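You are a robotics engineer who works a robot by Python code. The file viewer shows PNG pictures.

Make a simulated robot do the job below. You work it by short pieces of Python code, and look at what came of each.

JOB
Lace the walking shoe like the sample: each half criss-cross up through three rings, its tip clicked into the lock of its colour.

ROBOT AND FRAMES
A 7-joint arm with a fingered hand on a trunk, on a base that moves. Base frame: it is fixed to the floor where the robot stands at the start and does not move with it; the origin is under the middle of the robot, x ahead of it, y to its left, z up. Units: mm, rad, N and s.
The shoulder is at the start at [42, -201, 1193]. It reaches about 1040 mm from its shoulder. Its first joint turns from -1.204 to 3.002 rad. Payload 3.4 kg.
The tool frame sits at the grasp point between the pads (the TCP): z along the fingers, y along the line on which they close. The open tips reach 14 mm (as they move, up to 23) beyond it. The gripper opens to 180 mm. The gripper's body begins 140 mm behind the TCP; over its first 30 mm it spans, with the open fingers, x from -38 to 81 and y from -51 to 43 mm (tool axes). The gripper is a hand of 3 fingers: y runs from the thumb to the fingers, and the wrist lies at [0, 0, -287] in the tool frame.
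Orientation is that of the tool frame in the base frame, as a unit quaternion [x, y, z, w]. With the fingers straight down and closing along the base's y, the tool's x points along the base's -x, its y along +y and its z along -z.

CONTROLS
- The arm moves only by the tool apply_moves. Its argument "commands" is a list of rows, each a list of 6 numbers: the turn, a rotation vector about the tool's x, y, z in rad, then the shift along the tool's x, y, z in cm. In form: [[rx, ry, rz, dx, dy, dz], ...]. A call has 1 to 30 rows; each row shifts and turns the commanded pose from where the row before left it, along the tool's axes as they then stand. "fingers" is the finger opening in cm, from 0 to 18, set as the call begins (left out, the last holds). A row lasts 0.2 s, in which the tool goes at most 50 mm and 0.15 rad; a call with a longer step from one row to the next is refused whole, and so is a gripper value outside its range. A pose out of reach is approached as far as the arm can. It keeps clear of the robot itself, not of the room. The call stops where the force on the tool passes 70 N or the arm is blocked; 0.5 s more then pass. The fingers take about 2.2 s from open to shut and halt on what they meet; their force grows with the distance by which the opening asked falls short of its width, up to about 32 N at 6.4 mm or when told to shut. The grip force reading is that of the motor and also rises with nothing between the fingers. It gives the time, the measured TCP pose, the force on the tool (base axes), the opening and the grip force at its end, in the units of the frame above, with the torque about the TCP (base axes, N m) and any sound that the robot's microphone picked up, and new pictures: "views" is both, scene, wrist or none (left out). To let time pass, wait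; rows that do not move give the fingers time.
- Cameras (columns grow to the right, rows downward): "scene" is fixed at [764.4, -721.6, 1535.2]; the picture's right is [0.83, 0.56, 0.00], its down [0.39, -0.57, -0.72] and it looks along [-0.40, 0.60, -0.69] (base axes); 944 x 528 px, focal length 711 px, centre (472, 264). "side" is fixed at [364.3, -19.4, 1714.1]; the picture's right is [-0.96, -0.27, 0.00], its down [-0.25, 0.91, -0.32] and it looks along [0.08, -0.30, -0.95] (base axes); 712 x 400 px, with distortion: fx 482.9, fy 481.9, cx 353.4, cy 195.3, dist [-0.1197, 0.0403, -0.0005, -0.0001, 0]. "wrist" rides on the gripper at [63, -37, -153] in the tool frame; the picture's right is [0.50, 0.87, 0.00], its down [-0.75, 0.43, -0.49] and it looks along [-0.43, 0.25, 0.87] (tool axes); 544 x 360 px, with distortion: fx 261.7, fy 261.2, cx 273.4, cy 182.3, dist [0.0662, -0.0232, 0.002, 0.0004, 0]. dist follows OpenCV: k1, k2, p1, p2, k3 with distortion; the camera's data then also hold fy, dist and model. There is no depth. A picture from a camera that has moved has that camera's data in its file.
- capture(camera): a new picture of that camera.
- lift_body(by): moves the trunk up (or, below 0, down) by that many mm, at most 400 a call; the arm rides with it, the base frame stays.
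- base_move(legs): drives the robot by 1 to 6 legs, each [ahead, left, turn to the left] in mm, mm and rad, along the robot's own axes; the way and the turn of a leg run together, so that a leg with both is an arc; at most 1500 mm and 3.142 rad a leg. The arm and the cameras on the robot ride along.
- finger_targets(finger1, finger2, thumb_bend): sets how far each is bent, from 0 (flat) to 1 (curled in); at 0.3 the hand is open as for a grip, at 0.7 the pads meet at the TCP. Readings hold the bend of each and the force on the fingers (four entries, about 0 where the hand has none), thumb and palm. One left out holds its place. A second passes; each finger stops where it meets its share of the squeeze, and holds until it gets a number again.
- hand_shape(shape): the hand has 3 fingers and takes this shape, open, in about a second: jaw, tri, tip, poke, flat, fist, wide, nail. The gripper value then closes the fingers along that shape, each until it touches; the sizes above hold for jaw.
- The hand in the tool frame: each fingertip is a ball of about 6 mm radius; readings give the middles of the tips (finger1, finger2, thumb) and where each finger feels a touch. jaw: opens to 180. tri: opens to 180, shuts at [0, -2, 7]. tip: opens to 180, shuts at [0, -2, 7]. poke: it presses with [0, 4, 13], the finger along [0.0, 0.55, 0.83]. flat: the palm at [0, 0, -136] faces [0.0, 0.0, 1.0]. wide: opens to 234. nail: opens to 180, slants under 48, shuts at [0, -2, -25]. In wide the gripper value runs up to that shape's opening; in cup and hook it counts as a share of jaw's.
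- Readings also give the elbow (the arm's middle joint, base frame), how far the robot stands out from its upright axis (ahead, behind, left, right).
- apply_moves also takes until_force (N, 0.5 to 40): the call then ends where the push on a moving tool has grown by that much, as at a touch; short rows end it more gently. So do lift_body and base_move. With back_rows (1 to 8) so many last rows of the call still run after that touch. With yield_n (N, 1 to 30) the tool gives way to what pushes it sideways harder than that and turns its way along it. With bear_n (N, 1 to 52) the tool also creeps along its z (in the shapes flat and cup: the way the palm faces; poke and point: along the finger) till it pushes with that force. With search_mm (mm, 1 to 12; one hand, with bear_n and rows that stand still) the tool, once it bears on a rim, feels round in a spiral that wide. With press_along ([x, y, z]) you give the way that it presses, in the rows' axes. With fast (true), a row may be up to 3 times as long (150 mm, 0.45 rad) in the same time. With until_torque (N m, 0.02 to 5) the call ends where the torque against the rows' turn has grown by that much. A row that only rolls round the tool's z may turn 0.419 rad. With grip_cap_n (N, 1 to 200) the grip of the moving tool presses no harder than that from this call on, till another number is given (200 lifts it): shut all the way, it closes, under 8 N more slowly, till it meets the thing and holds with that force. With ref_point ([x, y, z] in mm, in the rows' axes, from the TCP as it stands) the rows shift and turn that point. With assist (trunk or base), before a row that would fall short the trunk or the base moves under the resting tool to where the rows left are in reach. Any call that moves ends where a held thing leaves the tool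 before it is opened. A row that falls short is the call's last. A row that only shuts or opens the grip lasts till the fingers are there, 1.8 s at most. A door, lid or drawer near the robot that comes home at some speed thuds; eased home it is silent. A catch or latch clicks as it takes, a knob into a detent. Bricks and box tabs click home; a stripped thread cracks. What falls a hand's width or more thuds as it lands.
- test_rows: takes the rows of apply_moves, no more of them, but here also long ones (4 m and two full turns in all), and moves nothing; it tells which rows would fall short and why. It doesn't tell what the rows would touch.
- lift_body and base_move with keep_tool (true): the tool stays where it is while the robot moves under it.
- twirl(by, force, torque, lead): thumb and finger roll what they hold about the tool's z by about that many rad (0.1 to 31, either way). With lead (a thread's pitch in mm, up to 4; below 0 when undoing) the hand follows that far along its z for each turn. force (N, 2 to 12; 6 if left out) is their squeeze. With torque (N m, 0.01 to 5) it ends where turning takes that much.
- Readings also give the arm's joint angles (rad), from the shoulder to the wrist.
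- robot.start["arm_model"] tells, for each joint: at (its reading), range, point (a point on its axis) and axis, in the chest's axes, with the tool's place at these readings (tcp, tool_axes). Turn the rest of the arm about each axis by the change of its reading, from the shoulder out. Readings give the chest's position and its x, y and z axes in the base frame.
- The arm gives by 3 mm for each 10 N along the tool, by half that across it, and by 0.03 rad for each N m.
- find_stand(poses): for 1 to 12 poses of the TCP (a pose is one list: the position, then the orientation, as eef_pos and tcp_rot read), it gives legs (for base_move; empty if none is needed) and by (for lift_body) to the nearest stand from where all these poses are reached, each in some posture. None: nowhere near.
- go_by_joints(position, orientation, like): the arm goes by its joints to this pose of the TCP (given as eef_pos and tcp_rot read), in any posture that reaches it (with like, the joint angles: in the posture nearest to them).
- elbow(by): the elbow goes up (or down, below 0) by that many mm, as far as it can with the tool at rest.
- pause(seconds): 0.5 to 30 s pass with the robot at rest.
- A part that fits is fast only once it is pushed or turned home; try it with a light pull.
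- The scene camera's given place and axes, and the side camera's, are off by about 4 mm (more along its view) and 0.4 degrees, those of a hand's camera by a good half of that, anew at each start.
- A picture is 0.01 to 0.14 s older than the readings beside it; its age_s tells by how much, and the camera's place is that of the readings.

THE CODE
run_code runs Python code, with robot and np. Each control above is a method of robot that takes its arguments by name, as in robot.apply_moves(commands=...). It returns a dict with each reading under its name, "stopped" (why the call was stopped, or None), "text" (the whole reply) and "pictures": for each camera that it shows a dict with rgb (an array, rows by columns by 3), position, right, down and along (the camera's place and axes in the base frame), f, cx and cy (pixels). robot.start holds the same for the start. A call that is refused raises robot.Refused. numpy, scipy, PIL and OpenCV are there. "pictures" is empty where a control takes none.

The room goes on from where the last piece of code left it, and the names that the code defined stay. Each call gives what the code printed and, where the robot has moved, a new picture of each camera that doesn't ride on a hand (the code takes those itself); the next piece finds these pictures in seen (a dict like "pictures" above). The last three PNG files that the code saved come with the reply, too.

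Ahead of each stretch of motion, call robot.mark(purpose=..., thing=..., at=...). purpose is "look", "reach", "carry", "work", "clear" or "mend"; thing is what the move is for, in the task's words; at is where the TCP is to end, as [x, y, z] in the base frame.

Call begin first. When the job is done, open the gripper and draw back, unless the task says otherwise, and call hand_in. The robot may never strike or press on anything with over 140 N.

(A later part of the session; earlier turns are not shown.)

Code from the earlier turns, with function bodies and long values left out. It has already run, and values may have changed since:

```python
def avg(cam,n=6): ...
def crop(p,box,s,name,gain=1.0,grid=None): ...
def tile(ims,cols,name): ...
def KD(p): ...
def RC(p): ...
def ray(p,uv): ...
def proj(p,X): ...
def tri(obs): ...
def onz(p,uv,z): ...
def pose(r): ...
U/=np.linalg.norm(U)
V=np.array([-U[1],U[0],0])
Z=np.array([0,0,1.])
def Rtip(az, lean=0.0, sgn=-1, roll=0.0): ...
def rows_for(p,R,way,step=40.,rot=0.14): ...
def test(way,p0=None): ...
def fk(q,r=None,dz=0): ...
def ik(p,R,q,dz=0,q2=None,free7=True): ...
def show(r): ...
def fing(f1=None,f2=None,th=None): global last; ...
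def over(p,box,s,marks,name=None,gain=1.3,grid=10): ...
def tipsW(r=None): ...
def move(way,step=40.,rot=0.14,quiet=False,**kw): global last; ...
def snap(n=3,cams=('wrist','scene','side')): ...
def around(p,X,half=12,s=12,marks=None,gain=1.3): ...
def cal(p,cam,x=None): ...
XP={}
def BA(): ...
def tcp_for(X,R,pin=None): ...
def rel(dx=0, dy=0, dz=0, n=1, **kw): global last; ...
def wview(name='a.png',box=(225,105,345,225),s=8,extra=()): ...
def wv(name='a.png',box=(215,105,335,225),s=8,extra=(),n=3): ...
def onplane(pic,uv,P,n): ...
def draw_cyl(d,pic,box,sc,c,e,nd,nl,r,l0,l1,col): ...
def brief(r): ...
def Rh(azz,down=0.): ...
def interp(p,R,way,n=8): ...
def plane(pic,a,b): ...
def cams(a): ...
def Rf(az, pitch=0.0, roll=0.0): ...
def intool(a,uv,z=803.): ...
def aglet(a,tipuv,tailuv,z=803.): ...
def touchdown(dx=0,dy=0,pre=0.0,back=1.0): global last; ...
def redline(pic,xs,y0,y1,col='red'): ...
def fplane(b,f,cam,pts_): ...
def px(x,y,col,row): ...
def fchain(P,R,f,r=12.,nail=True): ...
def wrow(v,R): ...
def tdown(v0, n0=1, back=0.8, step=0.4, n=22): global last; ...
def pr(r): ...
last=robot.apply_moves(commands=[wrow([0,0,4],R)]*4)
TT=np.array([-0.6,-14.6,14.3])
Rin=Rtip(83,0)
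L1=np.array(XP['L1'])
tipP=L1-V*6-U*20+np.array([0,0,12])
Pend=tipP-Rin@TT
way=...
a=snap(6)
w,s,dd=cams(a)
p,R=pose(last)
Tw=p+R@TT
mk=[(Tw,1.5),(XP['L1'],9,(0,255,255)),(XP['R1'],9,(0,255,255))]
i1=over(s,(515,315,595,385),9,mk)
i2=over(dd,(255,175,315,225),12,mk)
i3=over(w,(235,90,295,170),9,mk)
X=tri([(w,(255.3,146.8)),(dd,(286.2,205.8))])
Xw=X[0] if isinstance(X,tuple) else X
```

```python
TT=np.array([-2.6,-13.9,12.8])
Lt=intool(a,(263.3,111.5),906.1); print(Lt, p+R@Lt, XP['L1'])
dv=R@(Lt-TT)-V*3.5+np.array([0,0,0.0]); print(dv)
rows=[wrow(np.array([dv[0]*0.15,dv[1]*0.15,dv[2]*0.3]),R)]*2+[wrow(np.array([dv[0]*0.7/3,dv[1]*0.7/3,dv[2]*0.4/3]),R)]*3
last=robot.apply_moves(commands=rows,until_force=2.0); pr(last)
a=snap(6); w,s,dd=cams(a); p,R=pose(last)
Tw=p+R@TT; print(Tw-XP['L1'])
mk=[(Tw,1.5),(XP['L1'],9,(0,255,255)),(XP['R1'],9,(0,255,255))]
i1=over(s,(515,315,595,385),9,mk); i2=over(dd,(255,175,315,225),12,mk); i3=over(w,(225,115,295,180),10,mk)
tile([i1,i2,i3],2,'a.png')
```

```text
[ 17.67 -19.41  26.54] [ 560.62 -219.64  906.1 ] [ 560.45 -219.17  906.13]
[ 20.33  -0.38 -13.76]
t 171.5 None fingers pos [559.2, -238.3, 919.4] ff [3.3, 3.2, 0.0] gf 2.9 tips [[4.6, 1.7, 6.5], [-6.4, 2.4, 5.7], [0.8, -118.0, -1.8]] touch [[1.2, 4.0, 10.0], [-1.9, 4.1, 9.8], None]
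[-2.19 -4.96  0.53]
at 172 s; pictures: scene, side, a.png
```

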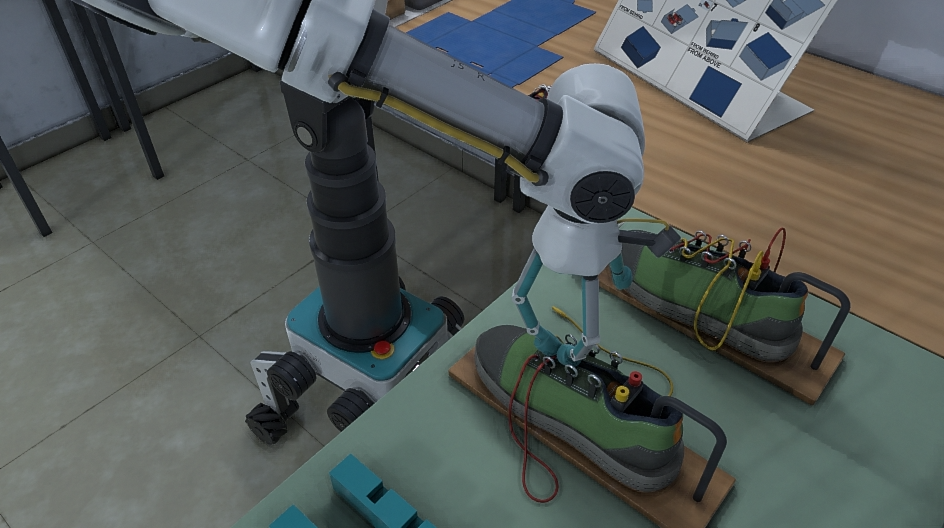

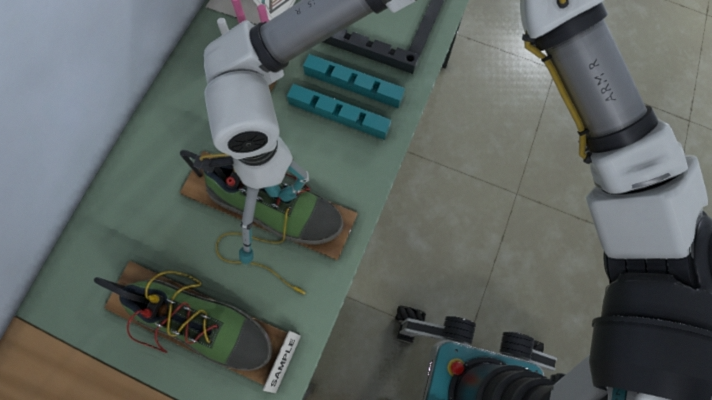

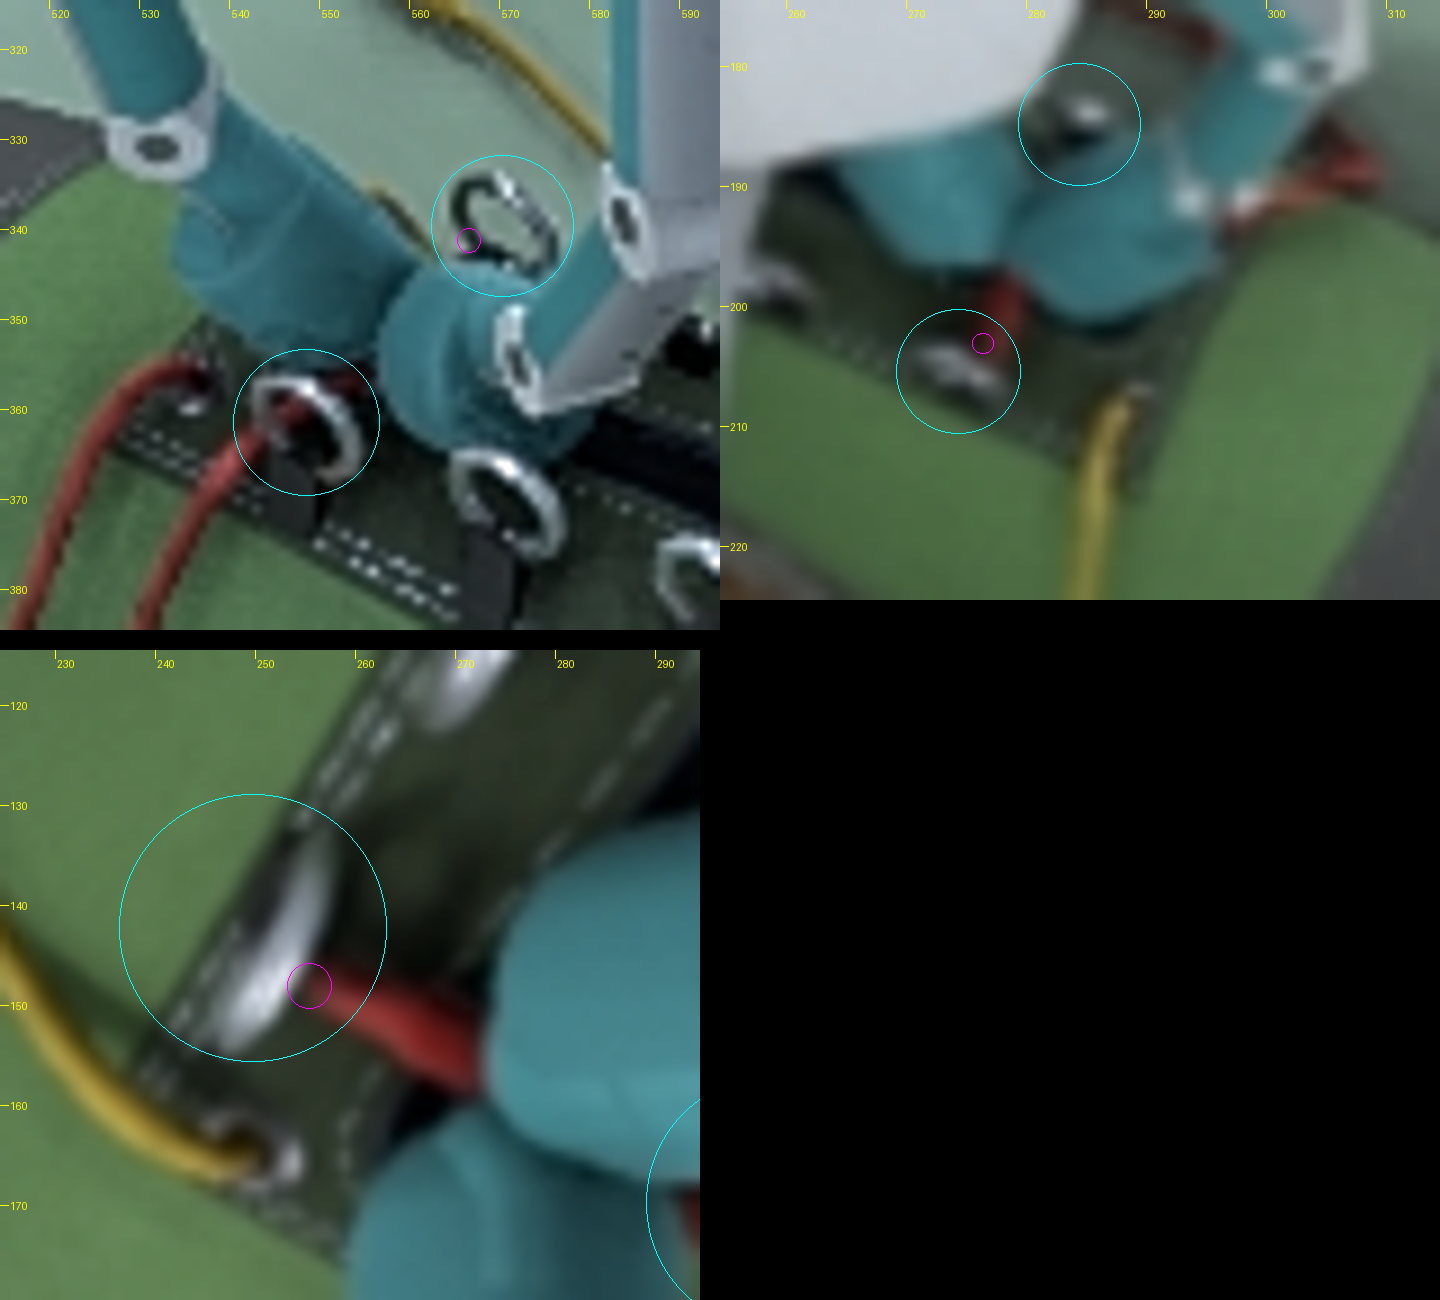

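```python
TT=np.array([-3.9,-13.5,16.3])
p,R=pose(last); T0=p+R@TT
robot.mark(purpose='work',thing='red lace tip through first left ring',at=[float(x) for x in p+V*14])
T1=T0+U*2.6+Z*2.0+V*1.5
def wp(T,R_,st=2.0): return (T-R_@TT,R_,st)
Ra=Rtip(83,0); Rb=Rtip(83,7); Rc=Rtip(83,14)
way=[wp(T1,Ra),wp(T1+V*4,Rb,3),wp(T1+V*8+Z*0.0,Rc,3),wp(T1+V*17+Z*0,Rc,0.8)]
move(way,rot=0.07,until_force=1.2); pr(last); print([l for l in last['text'].split('\n') if 'touch' in l])
a=snap(6); w,s,dd=cams(a); p,R=pose(last)
Tw=p+R@TT; print(Tw-XP['L1'])
mk=[(Tw,1.5),(XP['L1'],9,(0,255,255)),(XP['R1'],9,(0,255,255))]
i1=over(s,(525,310,605,380),9,mk); i2=over(dd,(245,180,305,230),12,mk); i3=over(w,(235,115,305,180),10,mk)
tile([i1,i2,i3],2,'a.png')
```

```text
t 173.6 stop stopped in row 8: the force on the tool changed by as much as was asked; the commanded pose now lies on the row's line, as far along as the tool got pos [562.9, -232.3, 917.5] F [-0.8, -1.1, 1.4] T [0.03, 0.04, 0.0]
 bend [0.71, 0.7, 0.17] ff [3.3, 3.6, 0.0, 0.0, 0.1, 0.0] tips [[4.6, 1.7, 6.5], [-6.4, 2.4, 5.7], [0.8, -118.0, -1.8]] w 105.4 gf 3.9
 q [-0.887, 2.29, 0.639, 1.628, -0.976, 1.018, -1.038] elbow [273.1, -479.6, 1325.8]
  touch [[1.2, 3.7, 10.3], [-2.3, 5.0, 11.1], None]
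  joints allow a turn about the tool's z of [4.363, -1.92]
  stopped in row 8 the force on the tool changed by as much as was asked; the commanded pose now lies on the row's line, as far along as the tool got
  err [-0.66 -8.59 -0.21] [-1.69 -0.05 -0.18]
t 173.6 stopped in row 8: the force on the tool changed by as much as was asked; the commanded pose now lies on the row's line, as far along as the tool got fingers pos [562.9, -232.3, 917.5] ff [3.3, 3.6, 0.0] gf 3.9 tips [[4.6, 1.7, 6.5], [-6.4, 2.4, 5.7], [0.8, -118.0, -1.8]] touch [[1.2, 3.7, 10.3], [-2.3, 5.0, 11.1], None]
['touch: [[1.2, 3.7, 10.3], [-2.3, 5.0, 11.1], -]']
[ 0.72  3.89 -1.69]
at 174 s; pictures: scene, side, a.png
```

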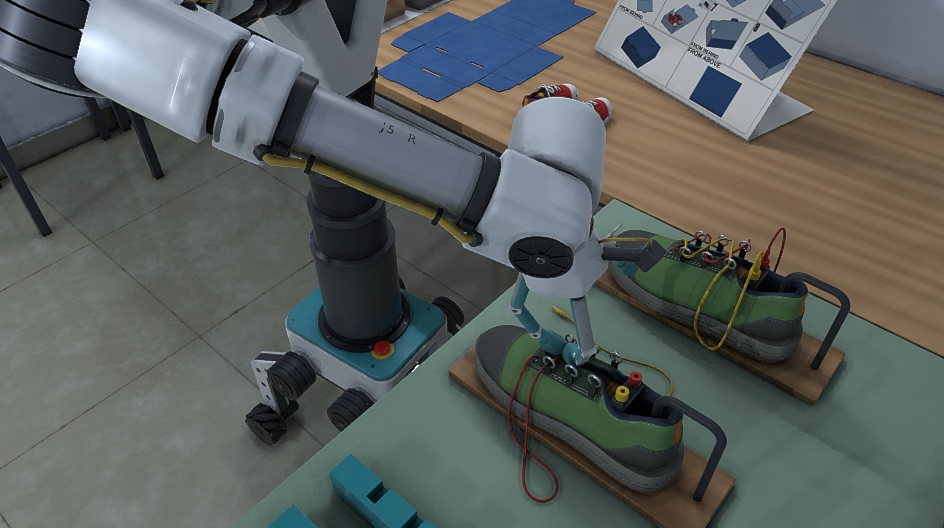

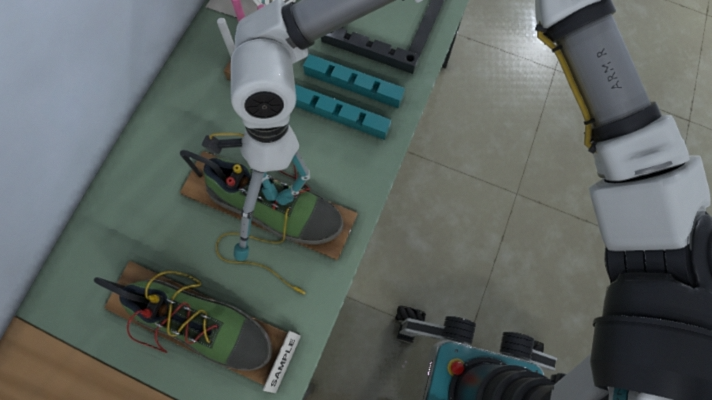

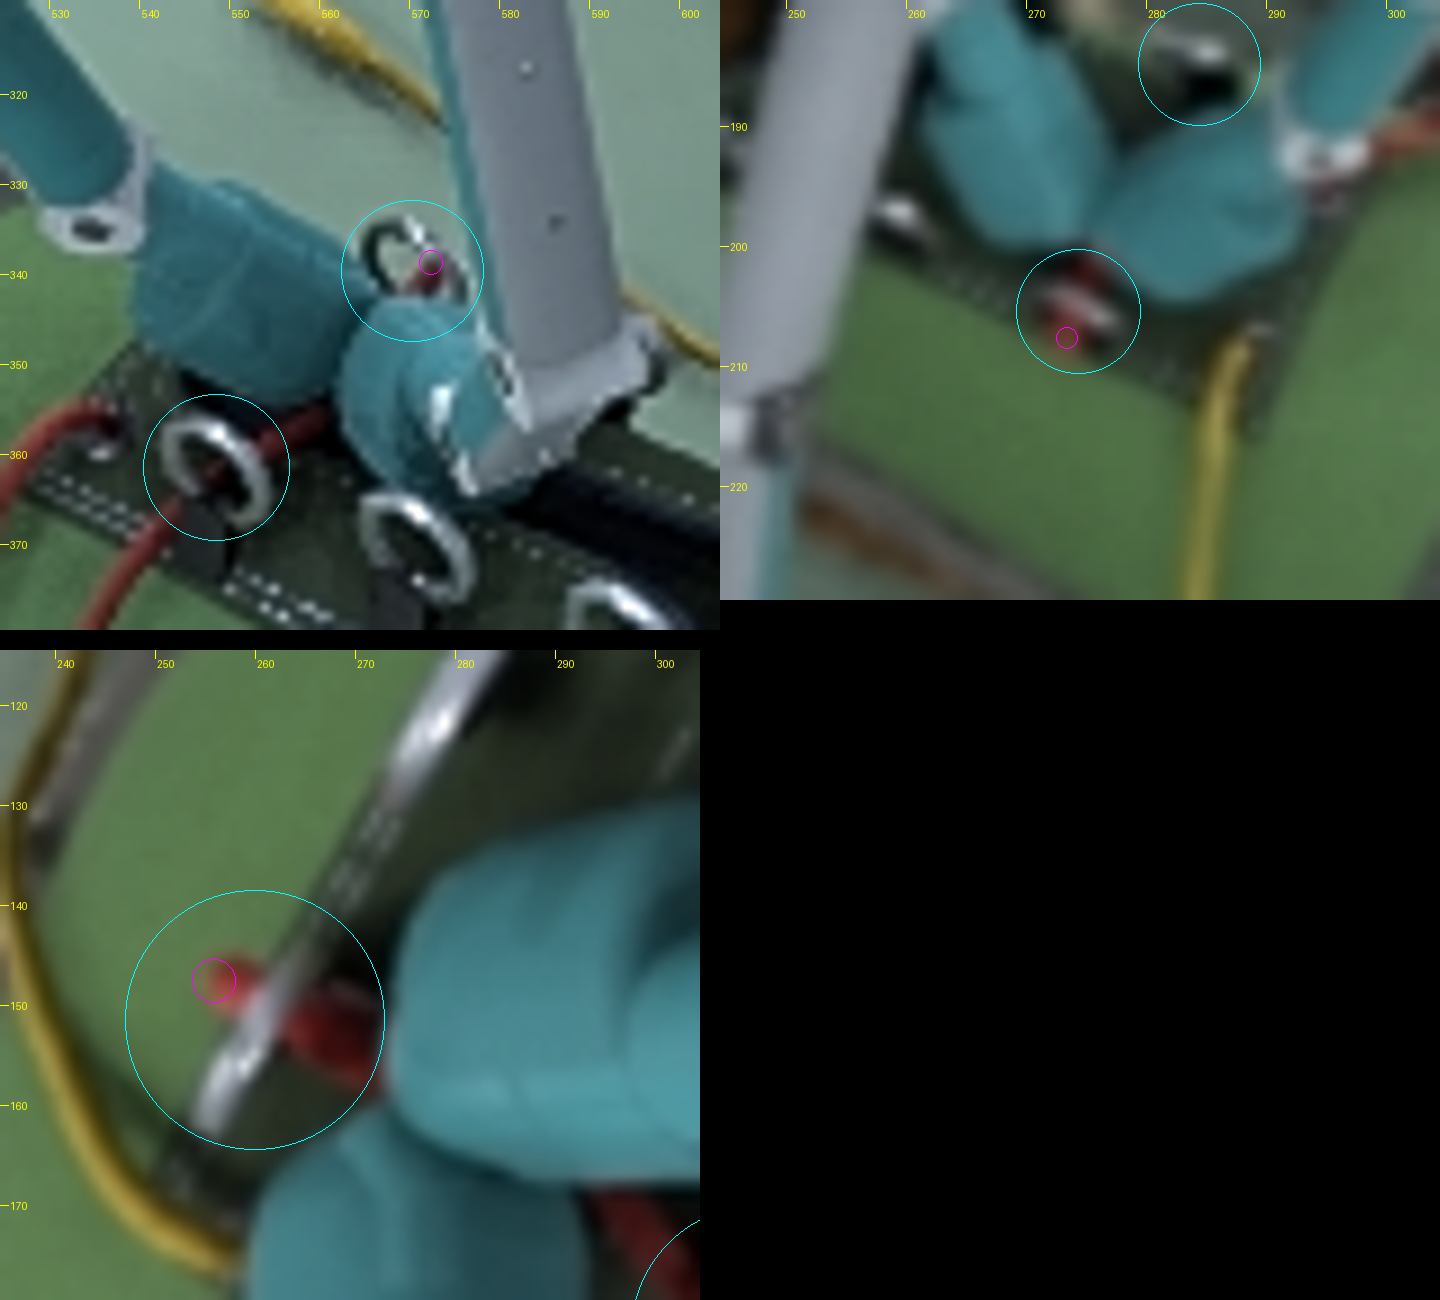

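```python
def look_ring(k,TTl=None,bs=(525,310,605,380),bd=None,bw=(235,115,305,180)):
    global a,w,s,dd,p,R
    a=snap(6); w,s,dd=cams(a); p,R=pose(last)
    mk=[(XP[k],9,(0,255,255))]
    if TTl is not None: mk.append((p+R@TTl,1.5)); print('tip-ring (U,V,Z)',np.array([U,V,Z])@(p+R@TTl-XP[k]))
    us=proj(s,XP[k]).astype(int); ud=proj(dd,XP[k]).astype(int); uw=proj(w,XP[k]).astype(int)
    i1=over(s,(us[0]-40,us[1]-32,us[0]+40,us[1]+38),9,mk); i2=over(dd,(ud[0]-30,ud[1]-25,ud[0]+30,ud[1]+25),12,mk); i3=over(w,(uw[0]-40,uw[1]-35,uw[0]+40,uw[1]+35),9,mk)
    i4=crop(a['wrist'],(0,0,544,360),1.32,None,1.2,50)
    tile([i1,i2,i3,i4],2,'a.png')
p,R=pose(last)
rows=[wrow(-U*0.8+Z*1.6,R)]+[wrow(V*0.8,R)]*14
last=robot.apply_moves(commands=rows,until_force=1.2); pr(last); print(last['force'])
look_ring('L1',TT)
```

```text
t 177.0 stopped in row 14: the force on the tool changed by as much as was asked; the commanded pose now lies on the row's line, as far along as the tool got fingers pos [563.0, -225.9, 918.1] ff [3.6, 3.6, 0.0] gf 3.4 tips [[4.6, 1.7, 6.5], [-5.1, 4.7, 6.2], [0.8, -118.0, -1.8]] touch [[2.3, 3.0, 10.2], [-2.1, 4.3, 10.2], None]
[0.3, -0.7, 1.0]
tip-ring (U,V,Z) [-0.45 10.31 -1.09]
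at 177 s; pictures: scene, side, a.png
```

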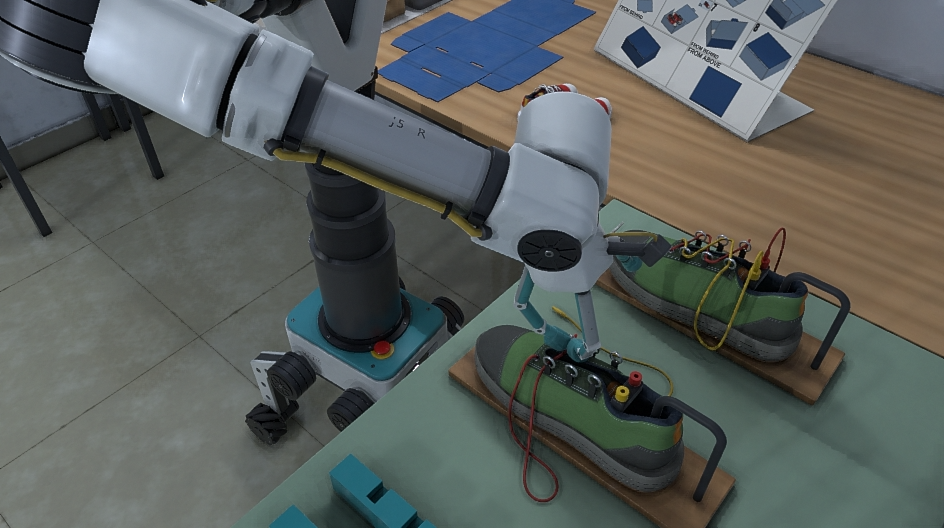

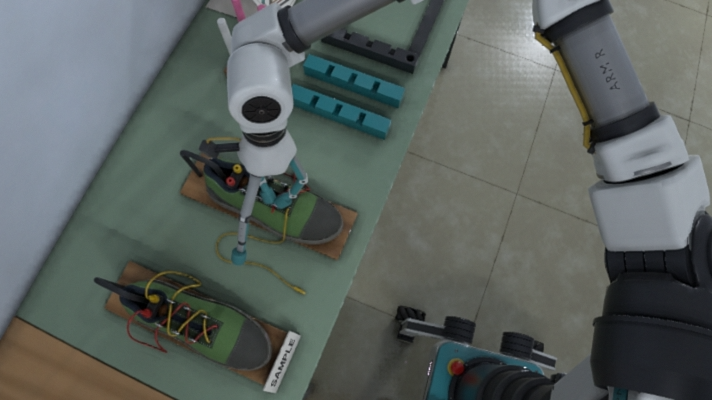

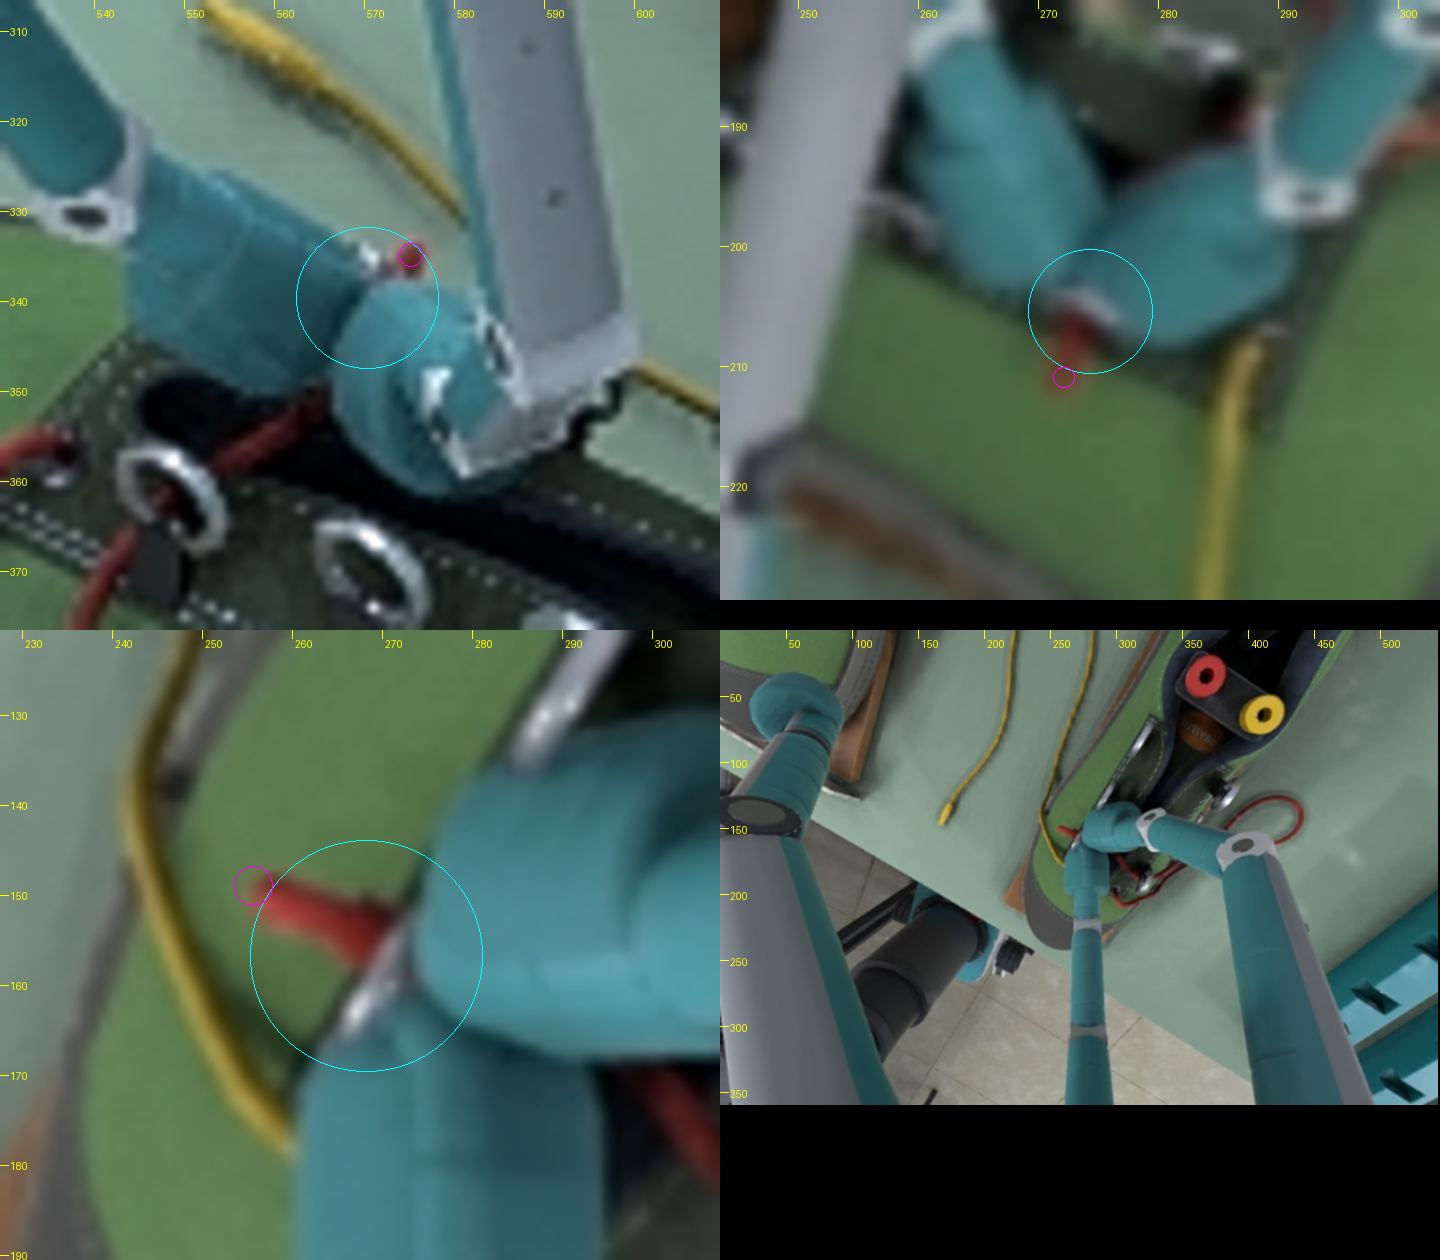

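```python
p,R=pose(last); print([np.array([U,V,Z])@(t-XP['L1']) for t in tipsW()[:2]])
last=robot.finger_targets(finger1=0.695,finger2=0.695); pr(last)
look_ring('L1',TT)
```

```text
[array([ 7.98, -6.65,  5.28]), array([-1.72, -9.62,  4.88])]
t 177.8 None fingers pos [563.1, -225.9, 917.8] ff [0.0, 0.2, 0.0] gf 0.4 tips [[7.7, 3.0, 6.8], [-7.8, 5.1, 7.3], [0.8, -118.0, -1.8]] touch None
tip-ring (U,V,Z) [-0.35 10.33 -1.39]
at 178 s; pictures: scene, side, a.png
```

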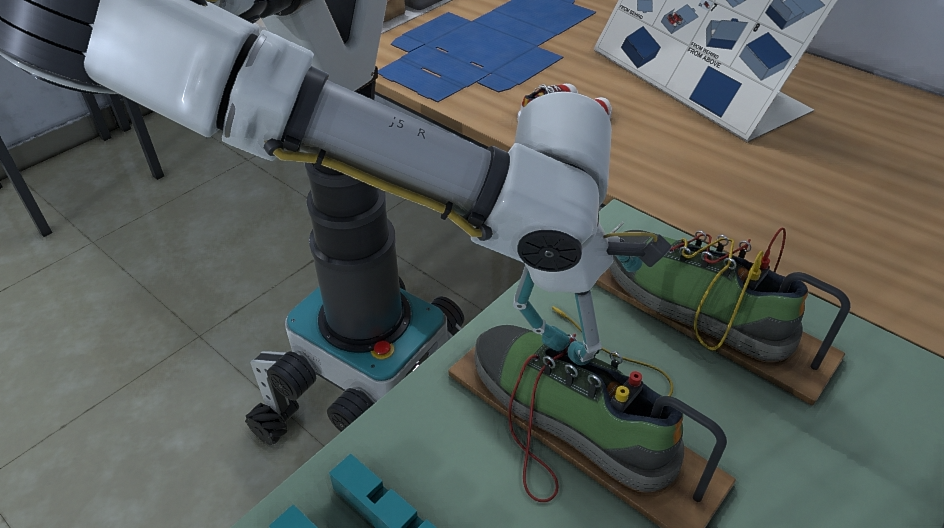

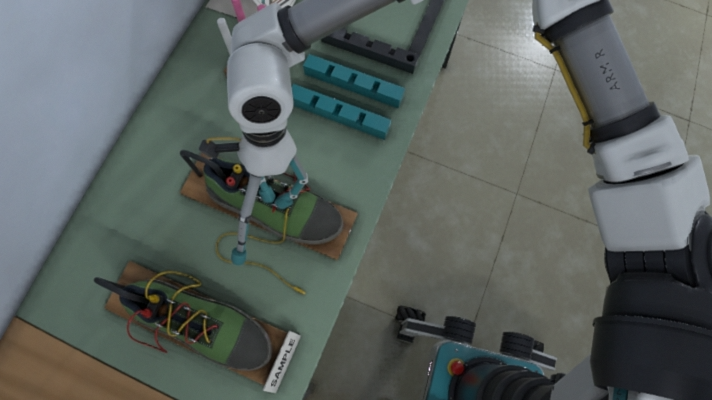

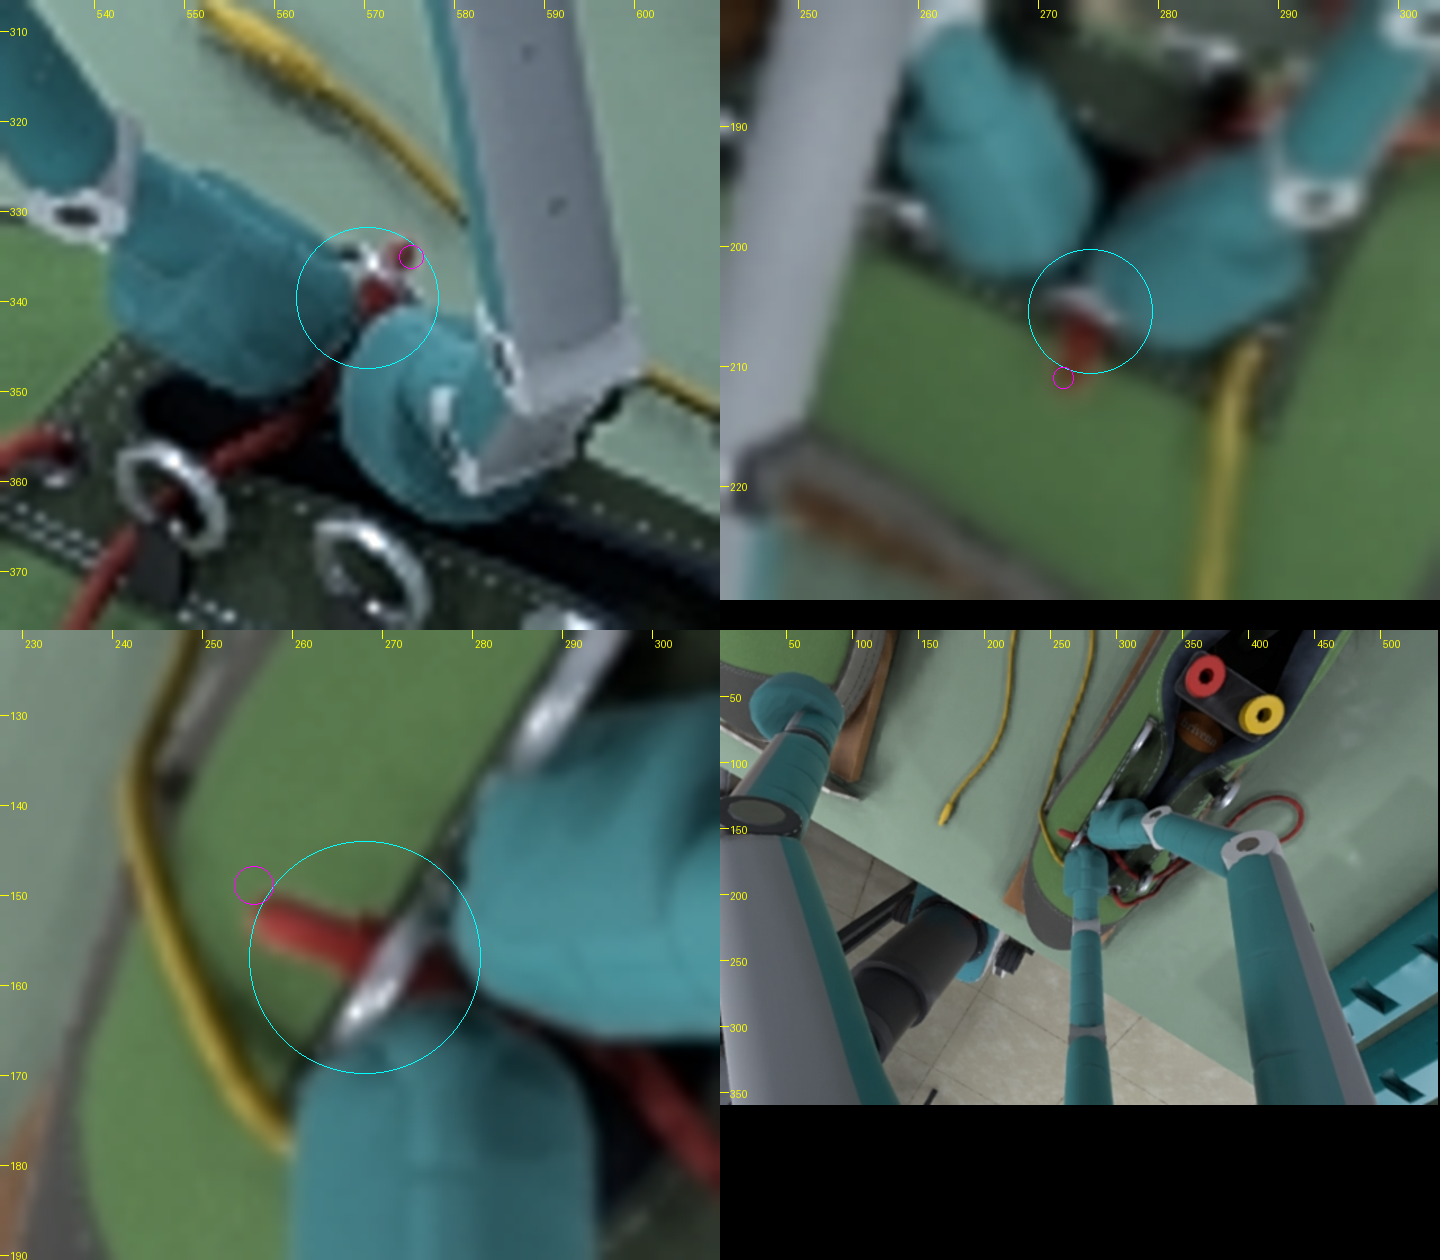

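```python
p,R=pose(last)
robot.mark(purpose='work',thing='red lace tip: nudge further through first left ring',at=[float(x) for x in p-Z*4])
tdown(-V*7.0-U*1.0,n0=2,back=0.8,n=20); pr(last)
print([np.array([U,V,Z])@(t-XP['L1']) for t in tipsW()[:2]])
look_ring('L1')
```

```text
t 181.6 None pos [560.3, -231.7, 917.8] F [-0.1, 0.5, 0.7] ff [0.3, 0.0] tips [[8.0, 3.1, 7.3], [-7.8, 4.8, 7.8]] bend [0.69, 0.69, 0.17] touch [[4.4, 6.1, 14.9], None, None]
['touch: [[4.4, 6.1, 14.9], -, -]', 'a touch in row 10; it went on from row 23']
t 182.4 None pos [560.7, -231.6, 918.0] F [0.1, 0.4, 0.1] ff [0.0, 0.0] tips [[6.4, 6.2, 7.8], [-7.8, 4.8, 7.8]] bend [0.69, 0.69, 0.17] touch None
t 182.4 None fingers pos [560.7, -231.6, 918.0] ff [0.0, 0.0, 0.0] gf 0.1 tips [[6.4, 6.2, 7.8], [-7.8, 4.8, 7.8], [0.8, -118.0, -1.8]] touch None
[array([  8.13, -16.75,   2.92]), array([ -6.07, -15.39,   3.28])]
at 182 s; pictures: scene, side, a.png
```

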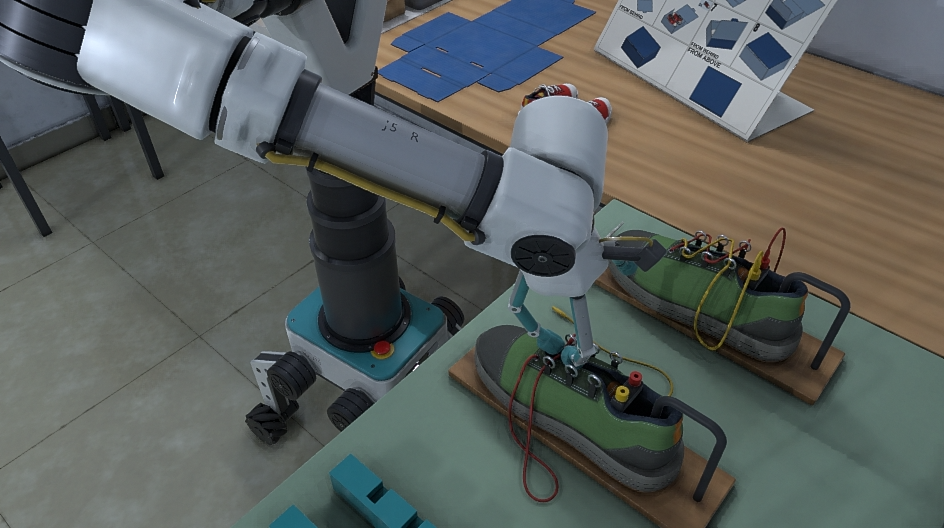

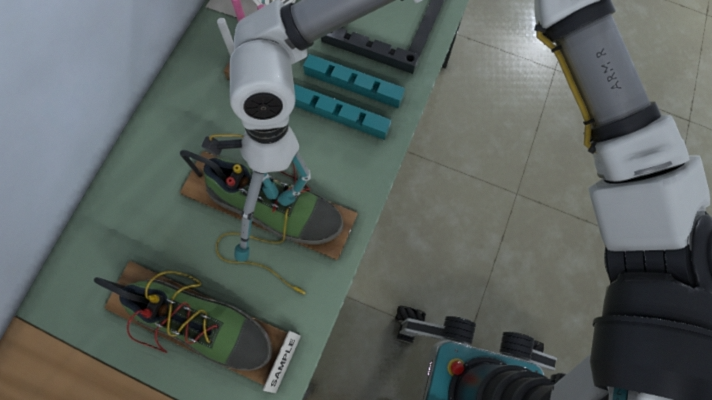

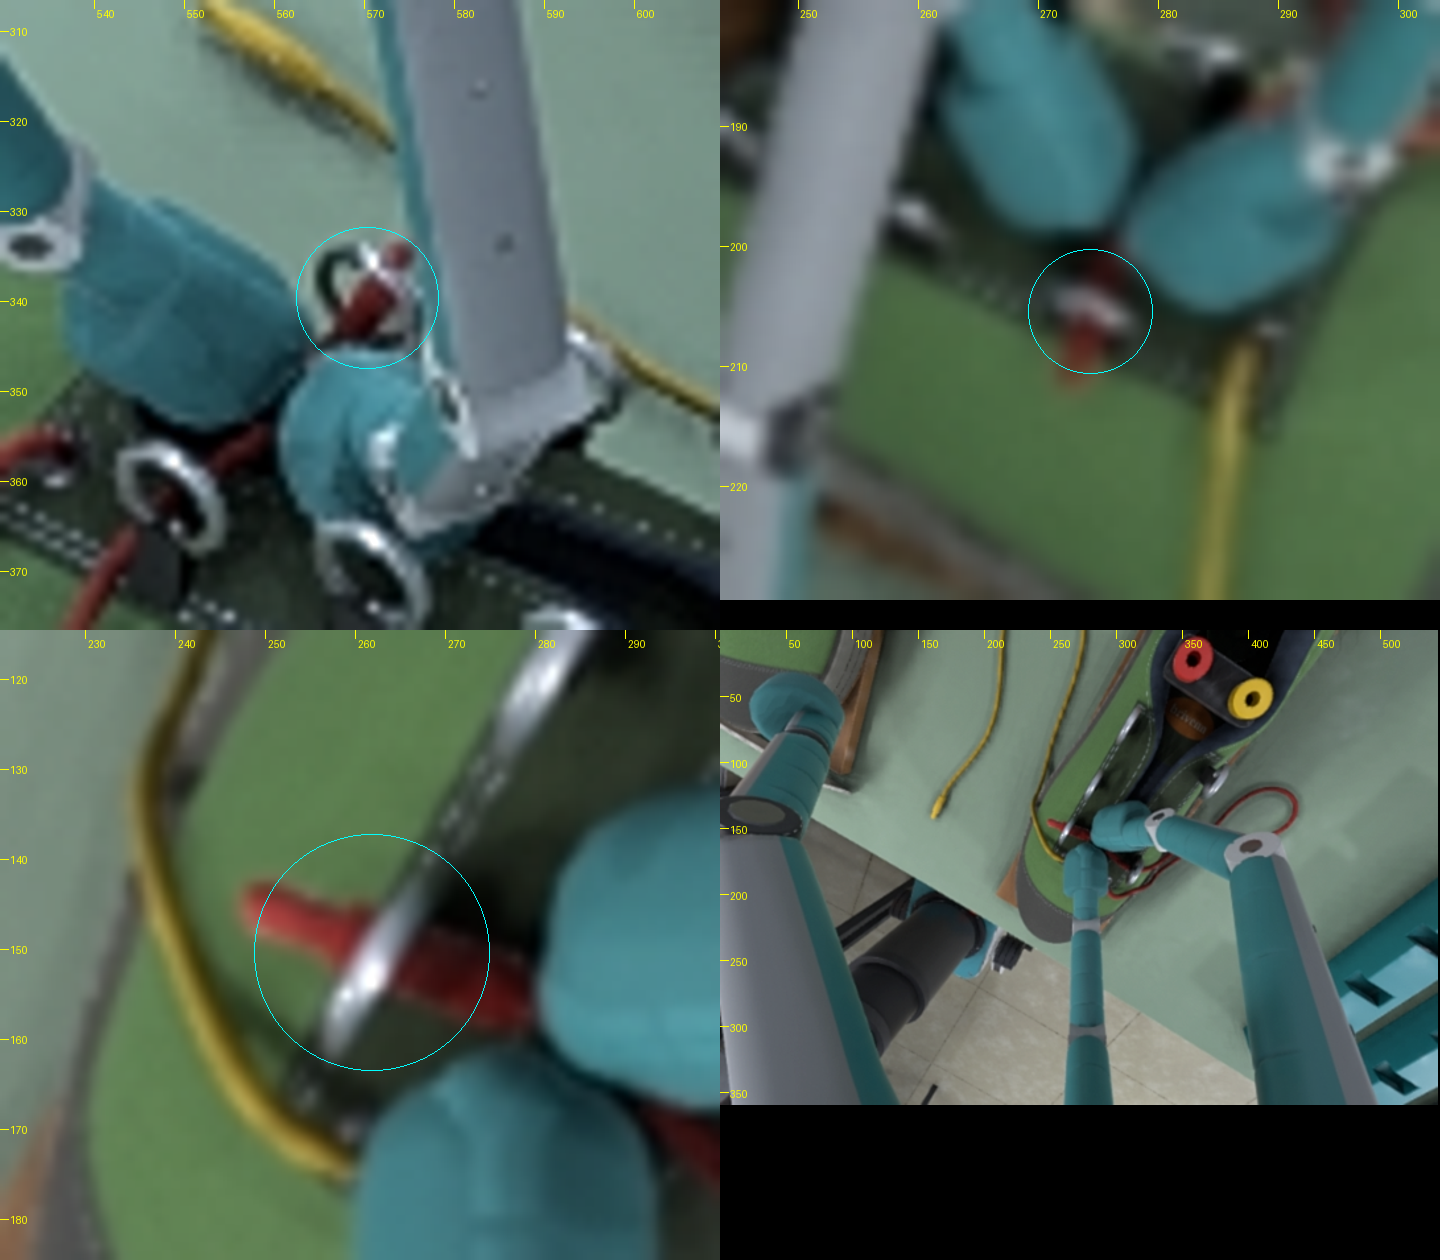

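```python
print('tail',intool(a,(280,156.5),902.0),'tip',intool(a,(247.5,144),904.5),'ring',intool(a,(262.7,149.5),906.1))
last=robot.finger_targets(finger1=0.73,finger2=0.73); pr(last)
look_ring('L1')
```

```text
tail [ 0.02  3.93 15.52] tip [ -4.   -19.81  18.01] ring [-0.88 -9.37 14.15]
t 183.8 None fingers pos [560.8, -231.5, 918.3] ff [0.0, 0.0, 0.0] gf 0.0 tips [[3.2, 0.5, 3.9], [-5.2, -0.4, 6.3], [0.8, -118.0, -1.8]] touch None
at 184 s; pictures: scene, side, a.png
```

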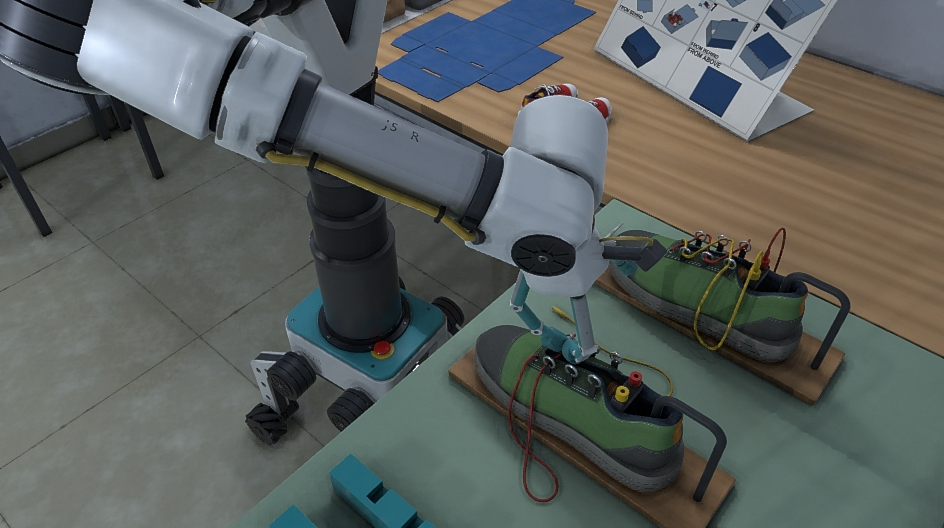

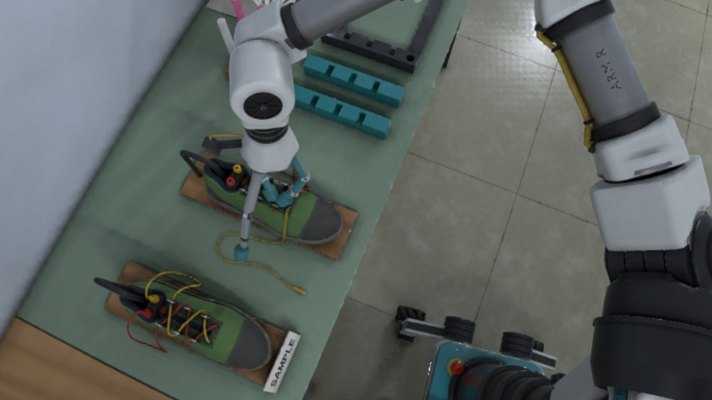

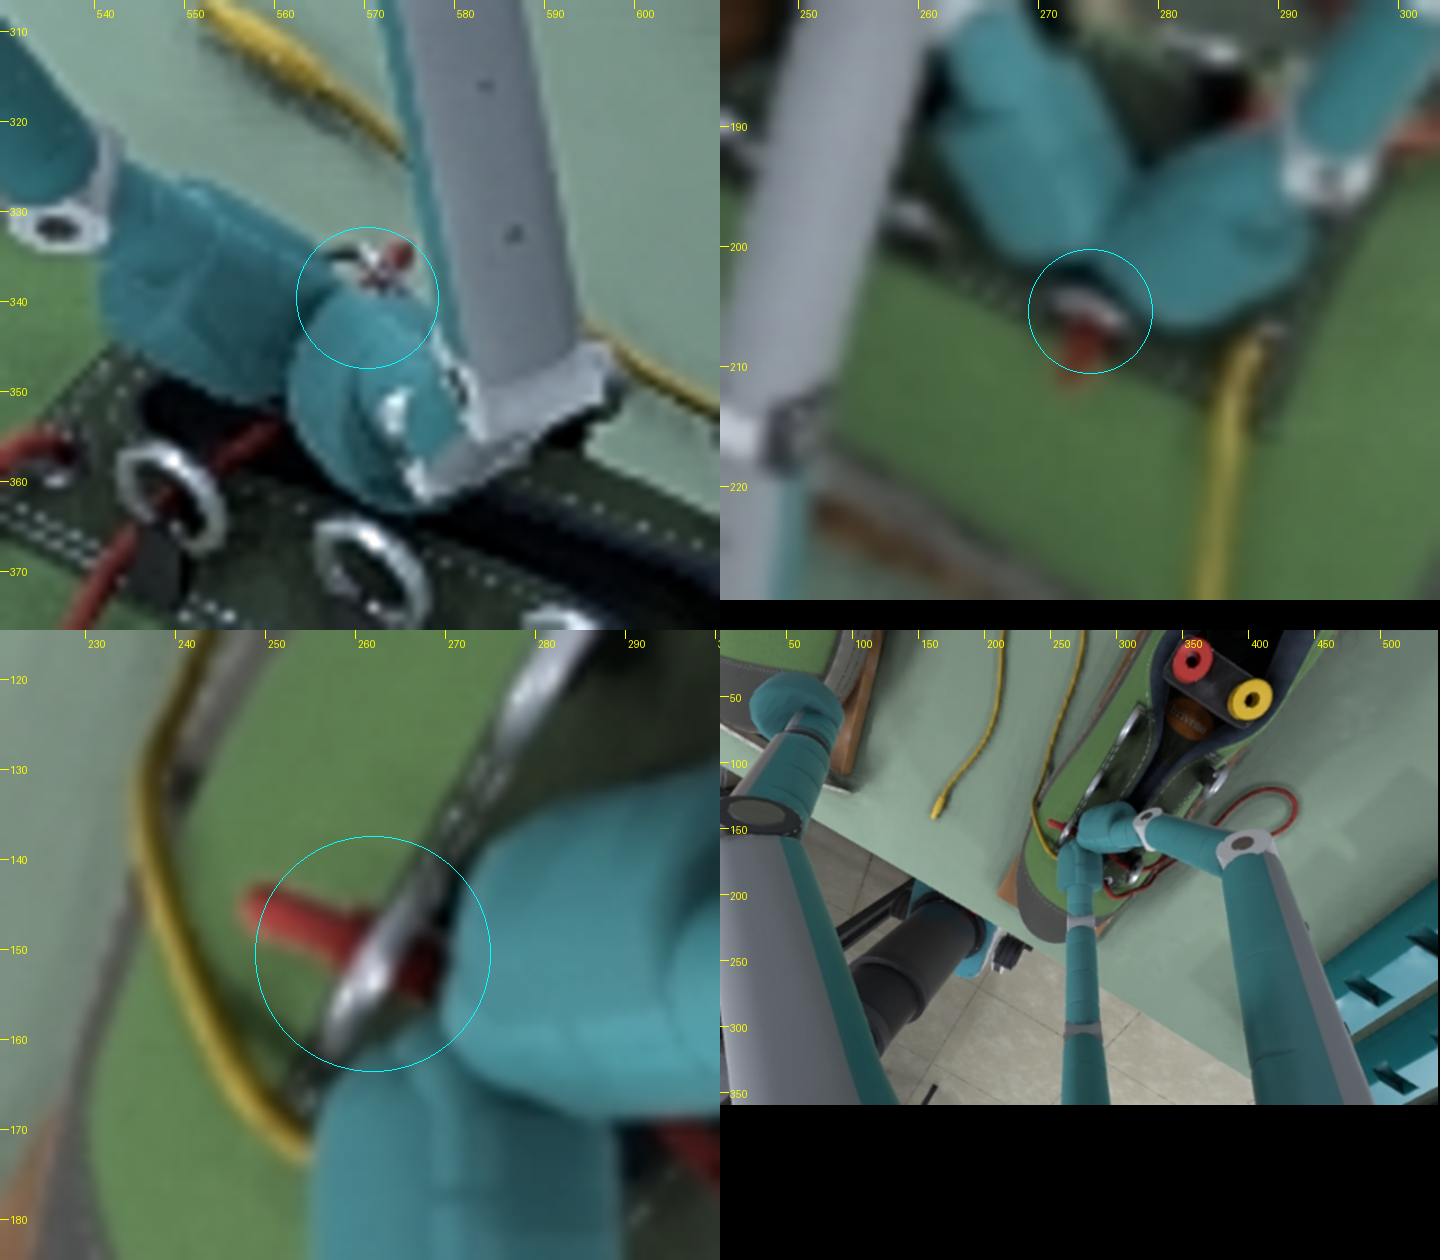

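```python
p,R=pose(last)
rows=[wrow(-V*3.2+U*0.6,R)]+[wrow([0,0,-0.5],R)]*8+[wrow([0,0,0.7],R)]
last=robot.apply_moves(commands=rows,until_force=1.0,back_rows=1); pr(last); print([l for l in last['text'].split('\n') if 'touch' in l])
print([np.array([U,V,Z])@(t-XP['L1']) for t in tipsW()[:2]])
last=robot.apply_moves(commands=[wrow(V*0.9,R)]*5,until_force=1.5); pr(last)
print([np.array([U,V,Z])@(t-XP['L1']) for t in tipsW()[:2]])
look_ring('L1')
```

```text
t 186.0 None fingers pos [559.9, -235.0, 914.3] ff [0.0, 0.1, 0.0] gf 0.1 tips [[3.2, 0.5, 3.9], [-5.2, -0.4, 6.3], [0.8, -118.0, -1.8]] touch None
[]
[array([  4.58, -15.46,   4.24]), array([ -3.83, -14.08,   2.1 ])]
t 187.3 None fingers pos [561.9, -231.8, 914.5] ff [0.0, 0.0, 0.1] gf 0.0 tips [[2.9, -0.1, 4.5], [-4.0, 0.3, 5.3], [0.8, -118.0, -1.8]] touch None
[array([  5.87, -11.33,   3.98]), array([ -1.03, -11.54,   3.13])]
at 187 s; pictures: scene, side, a.png
```

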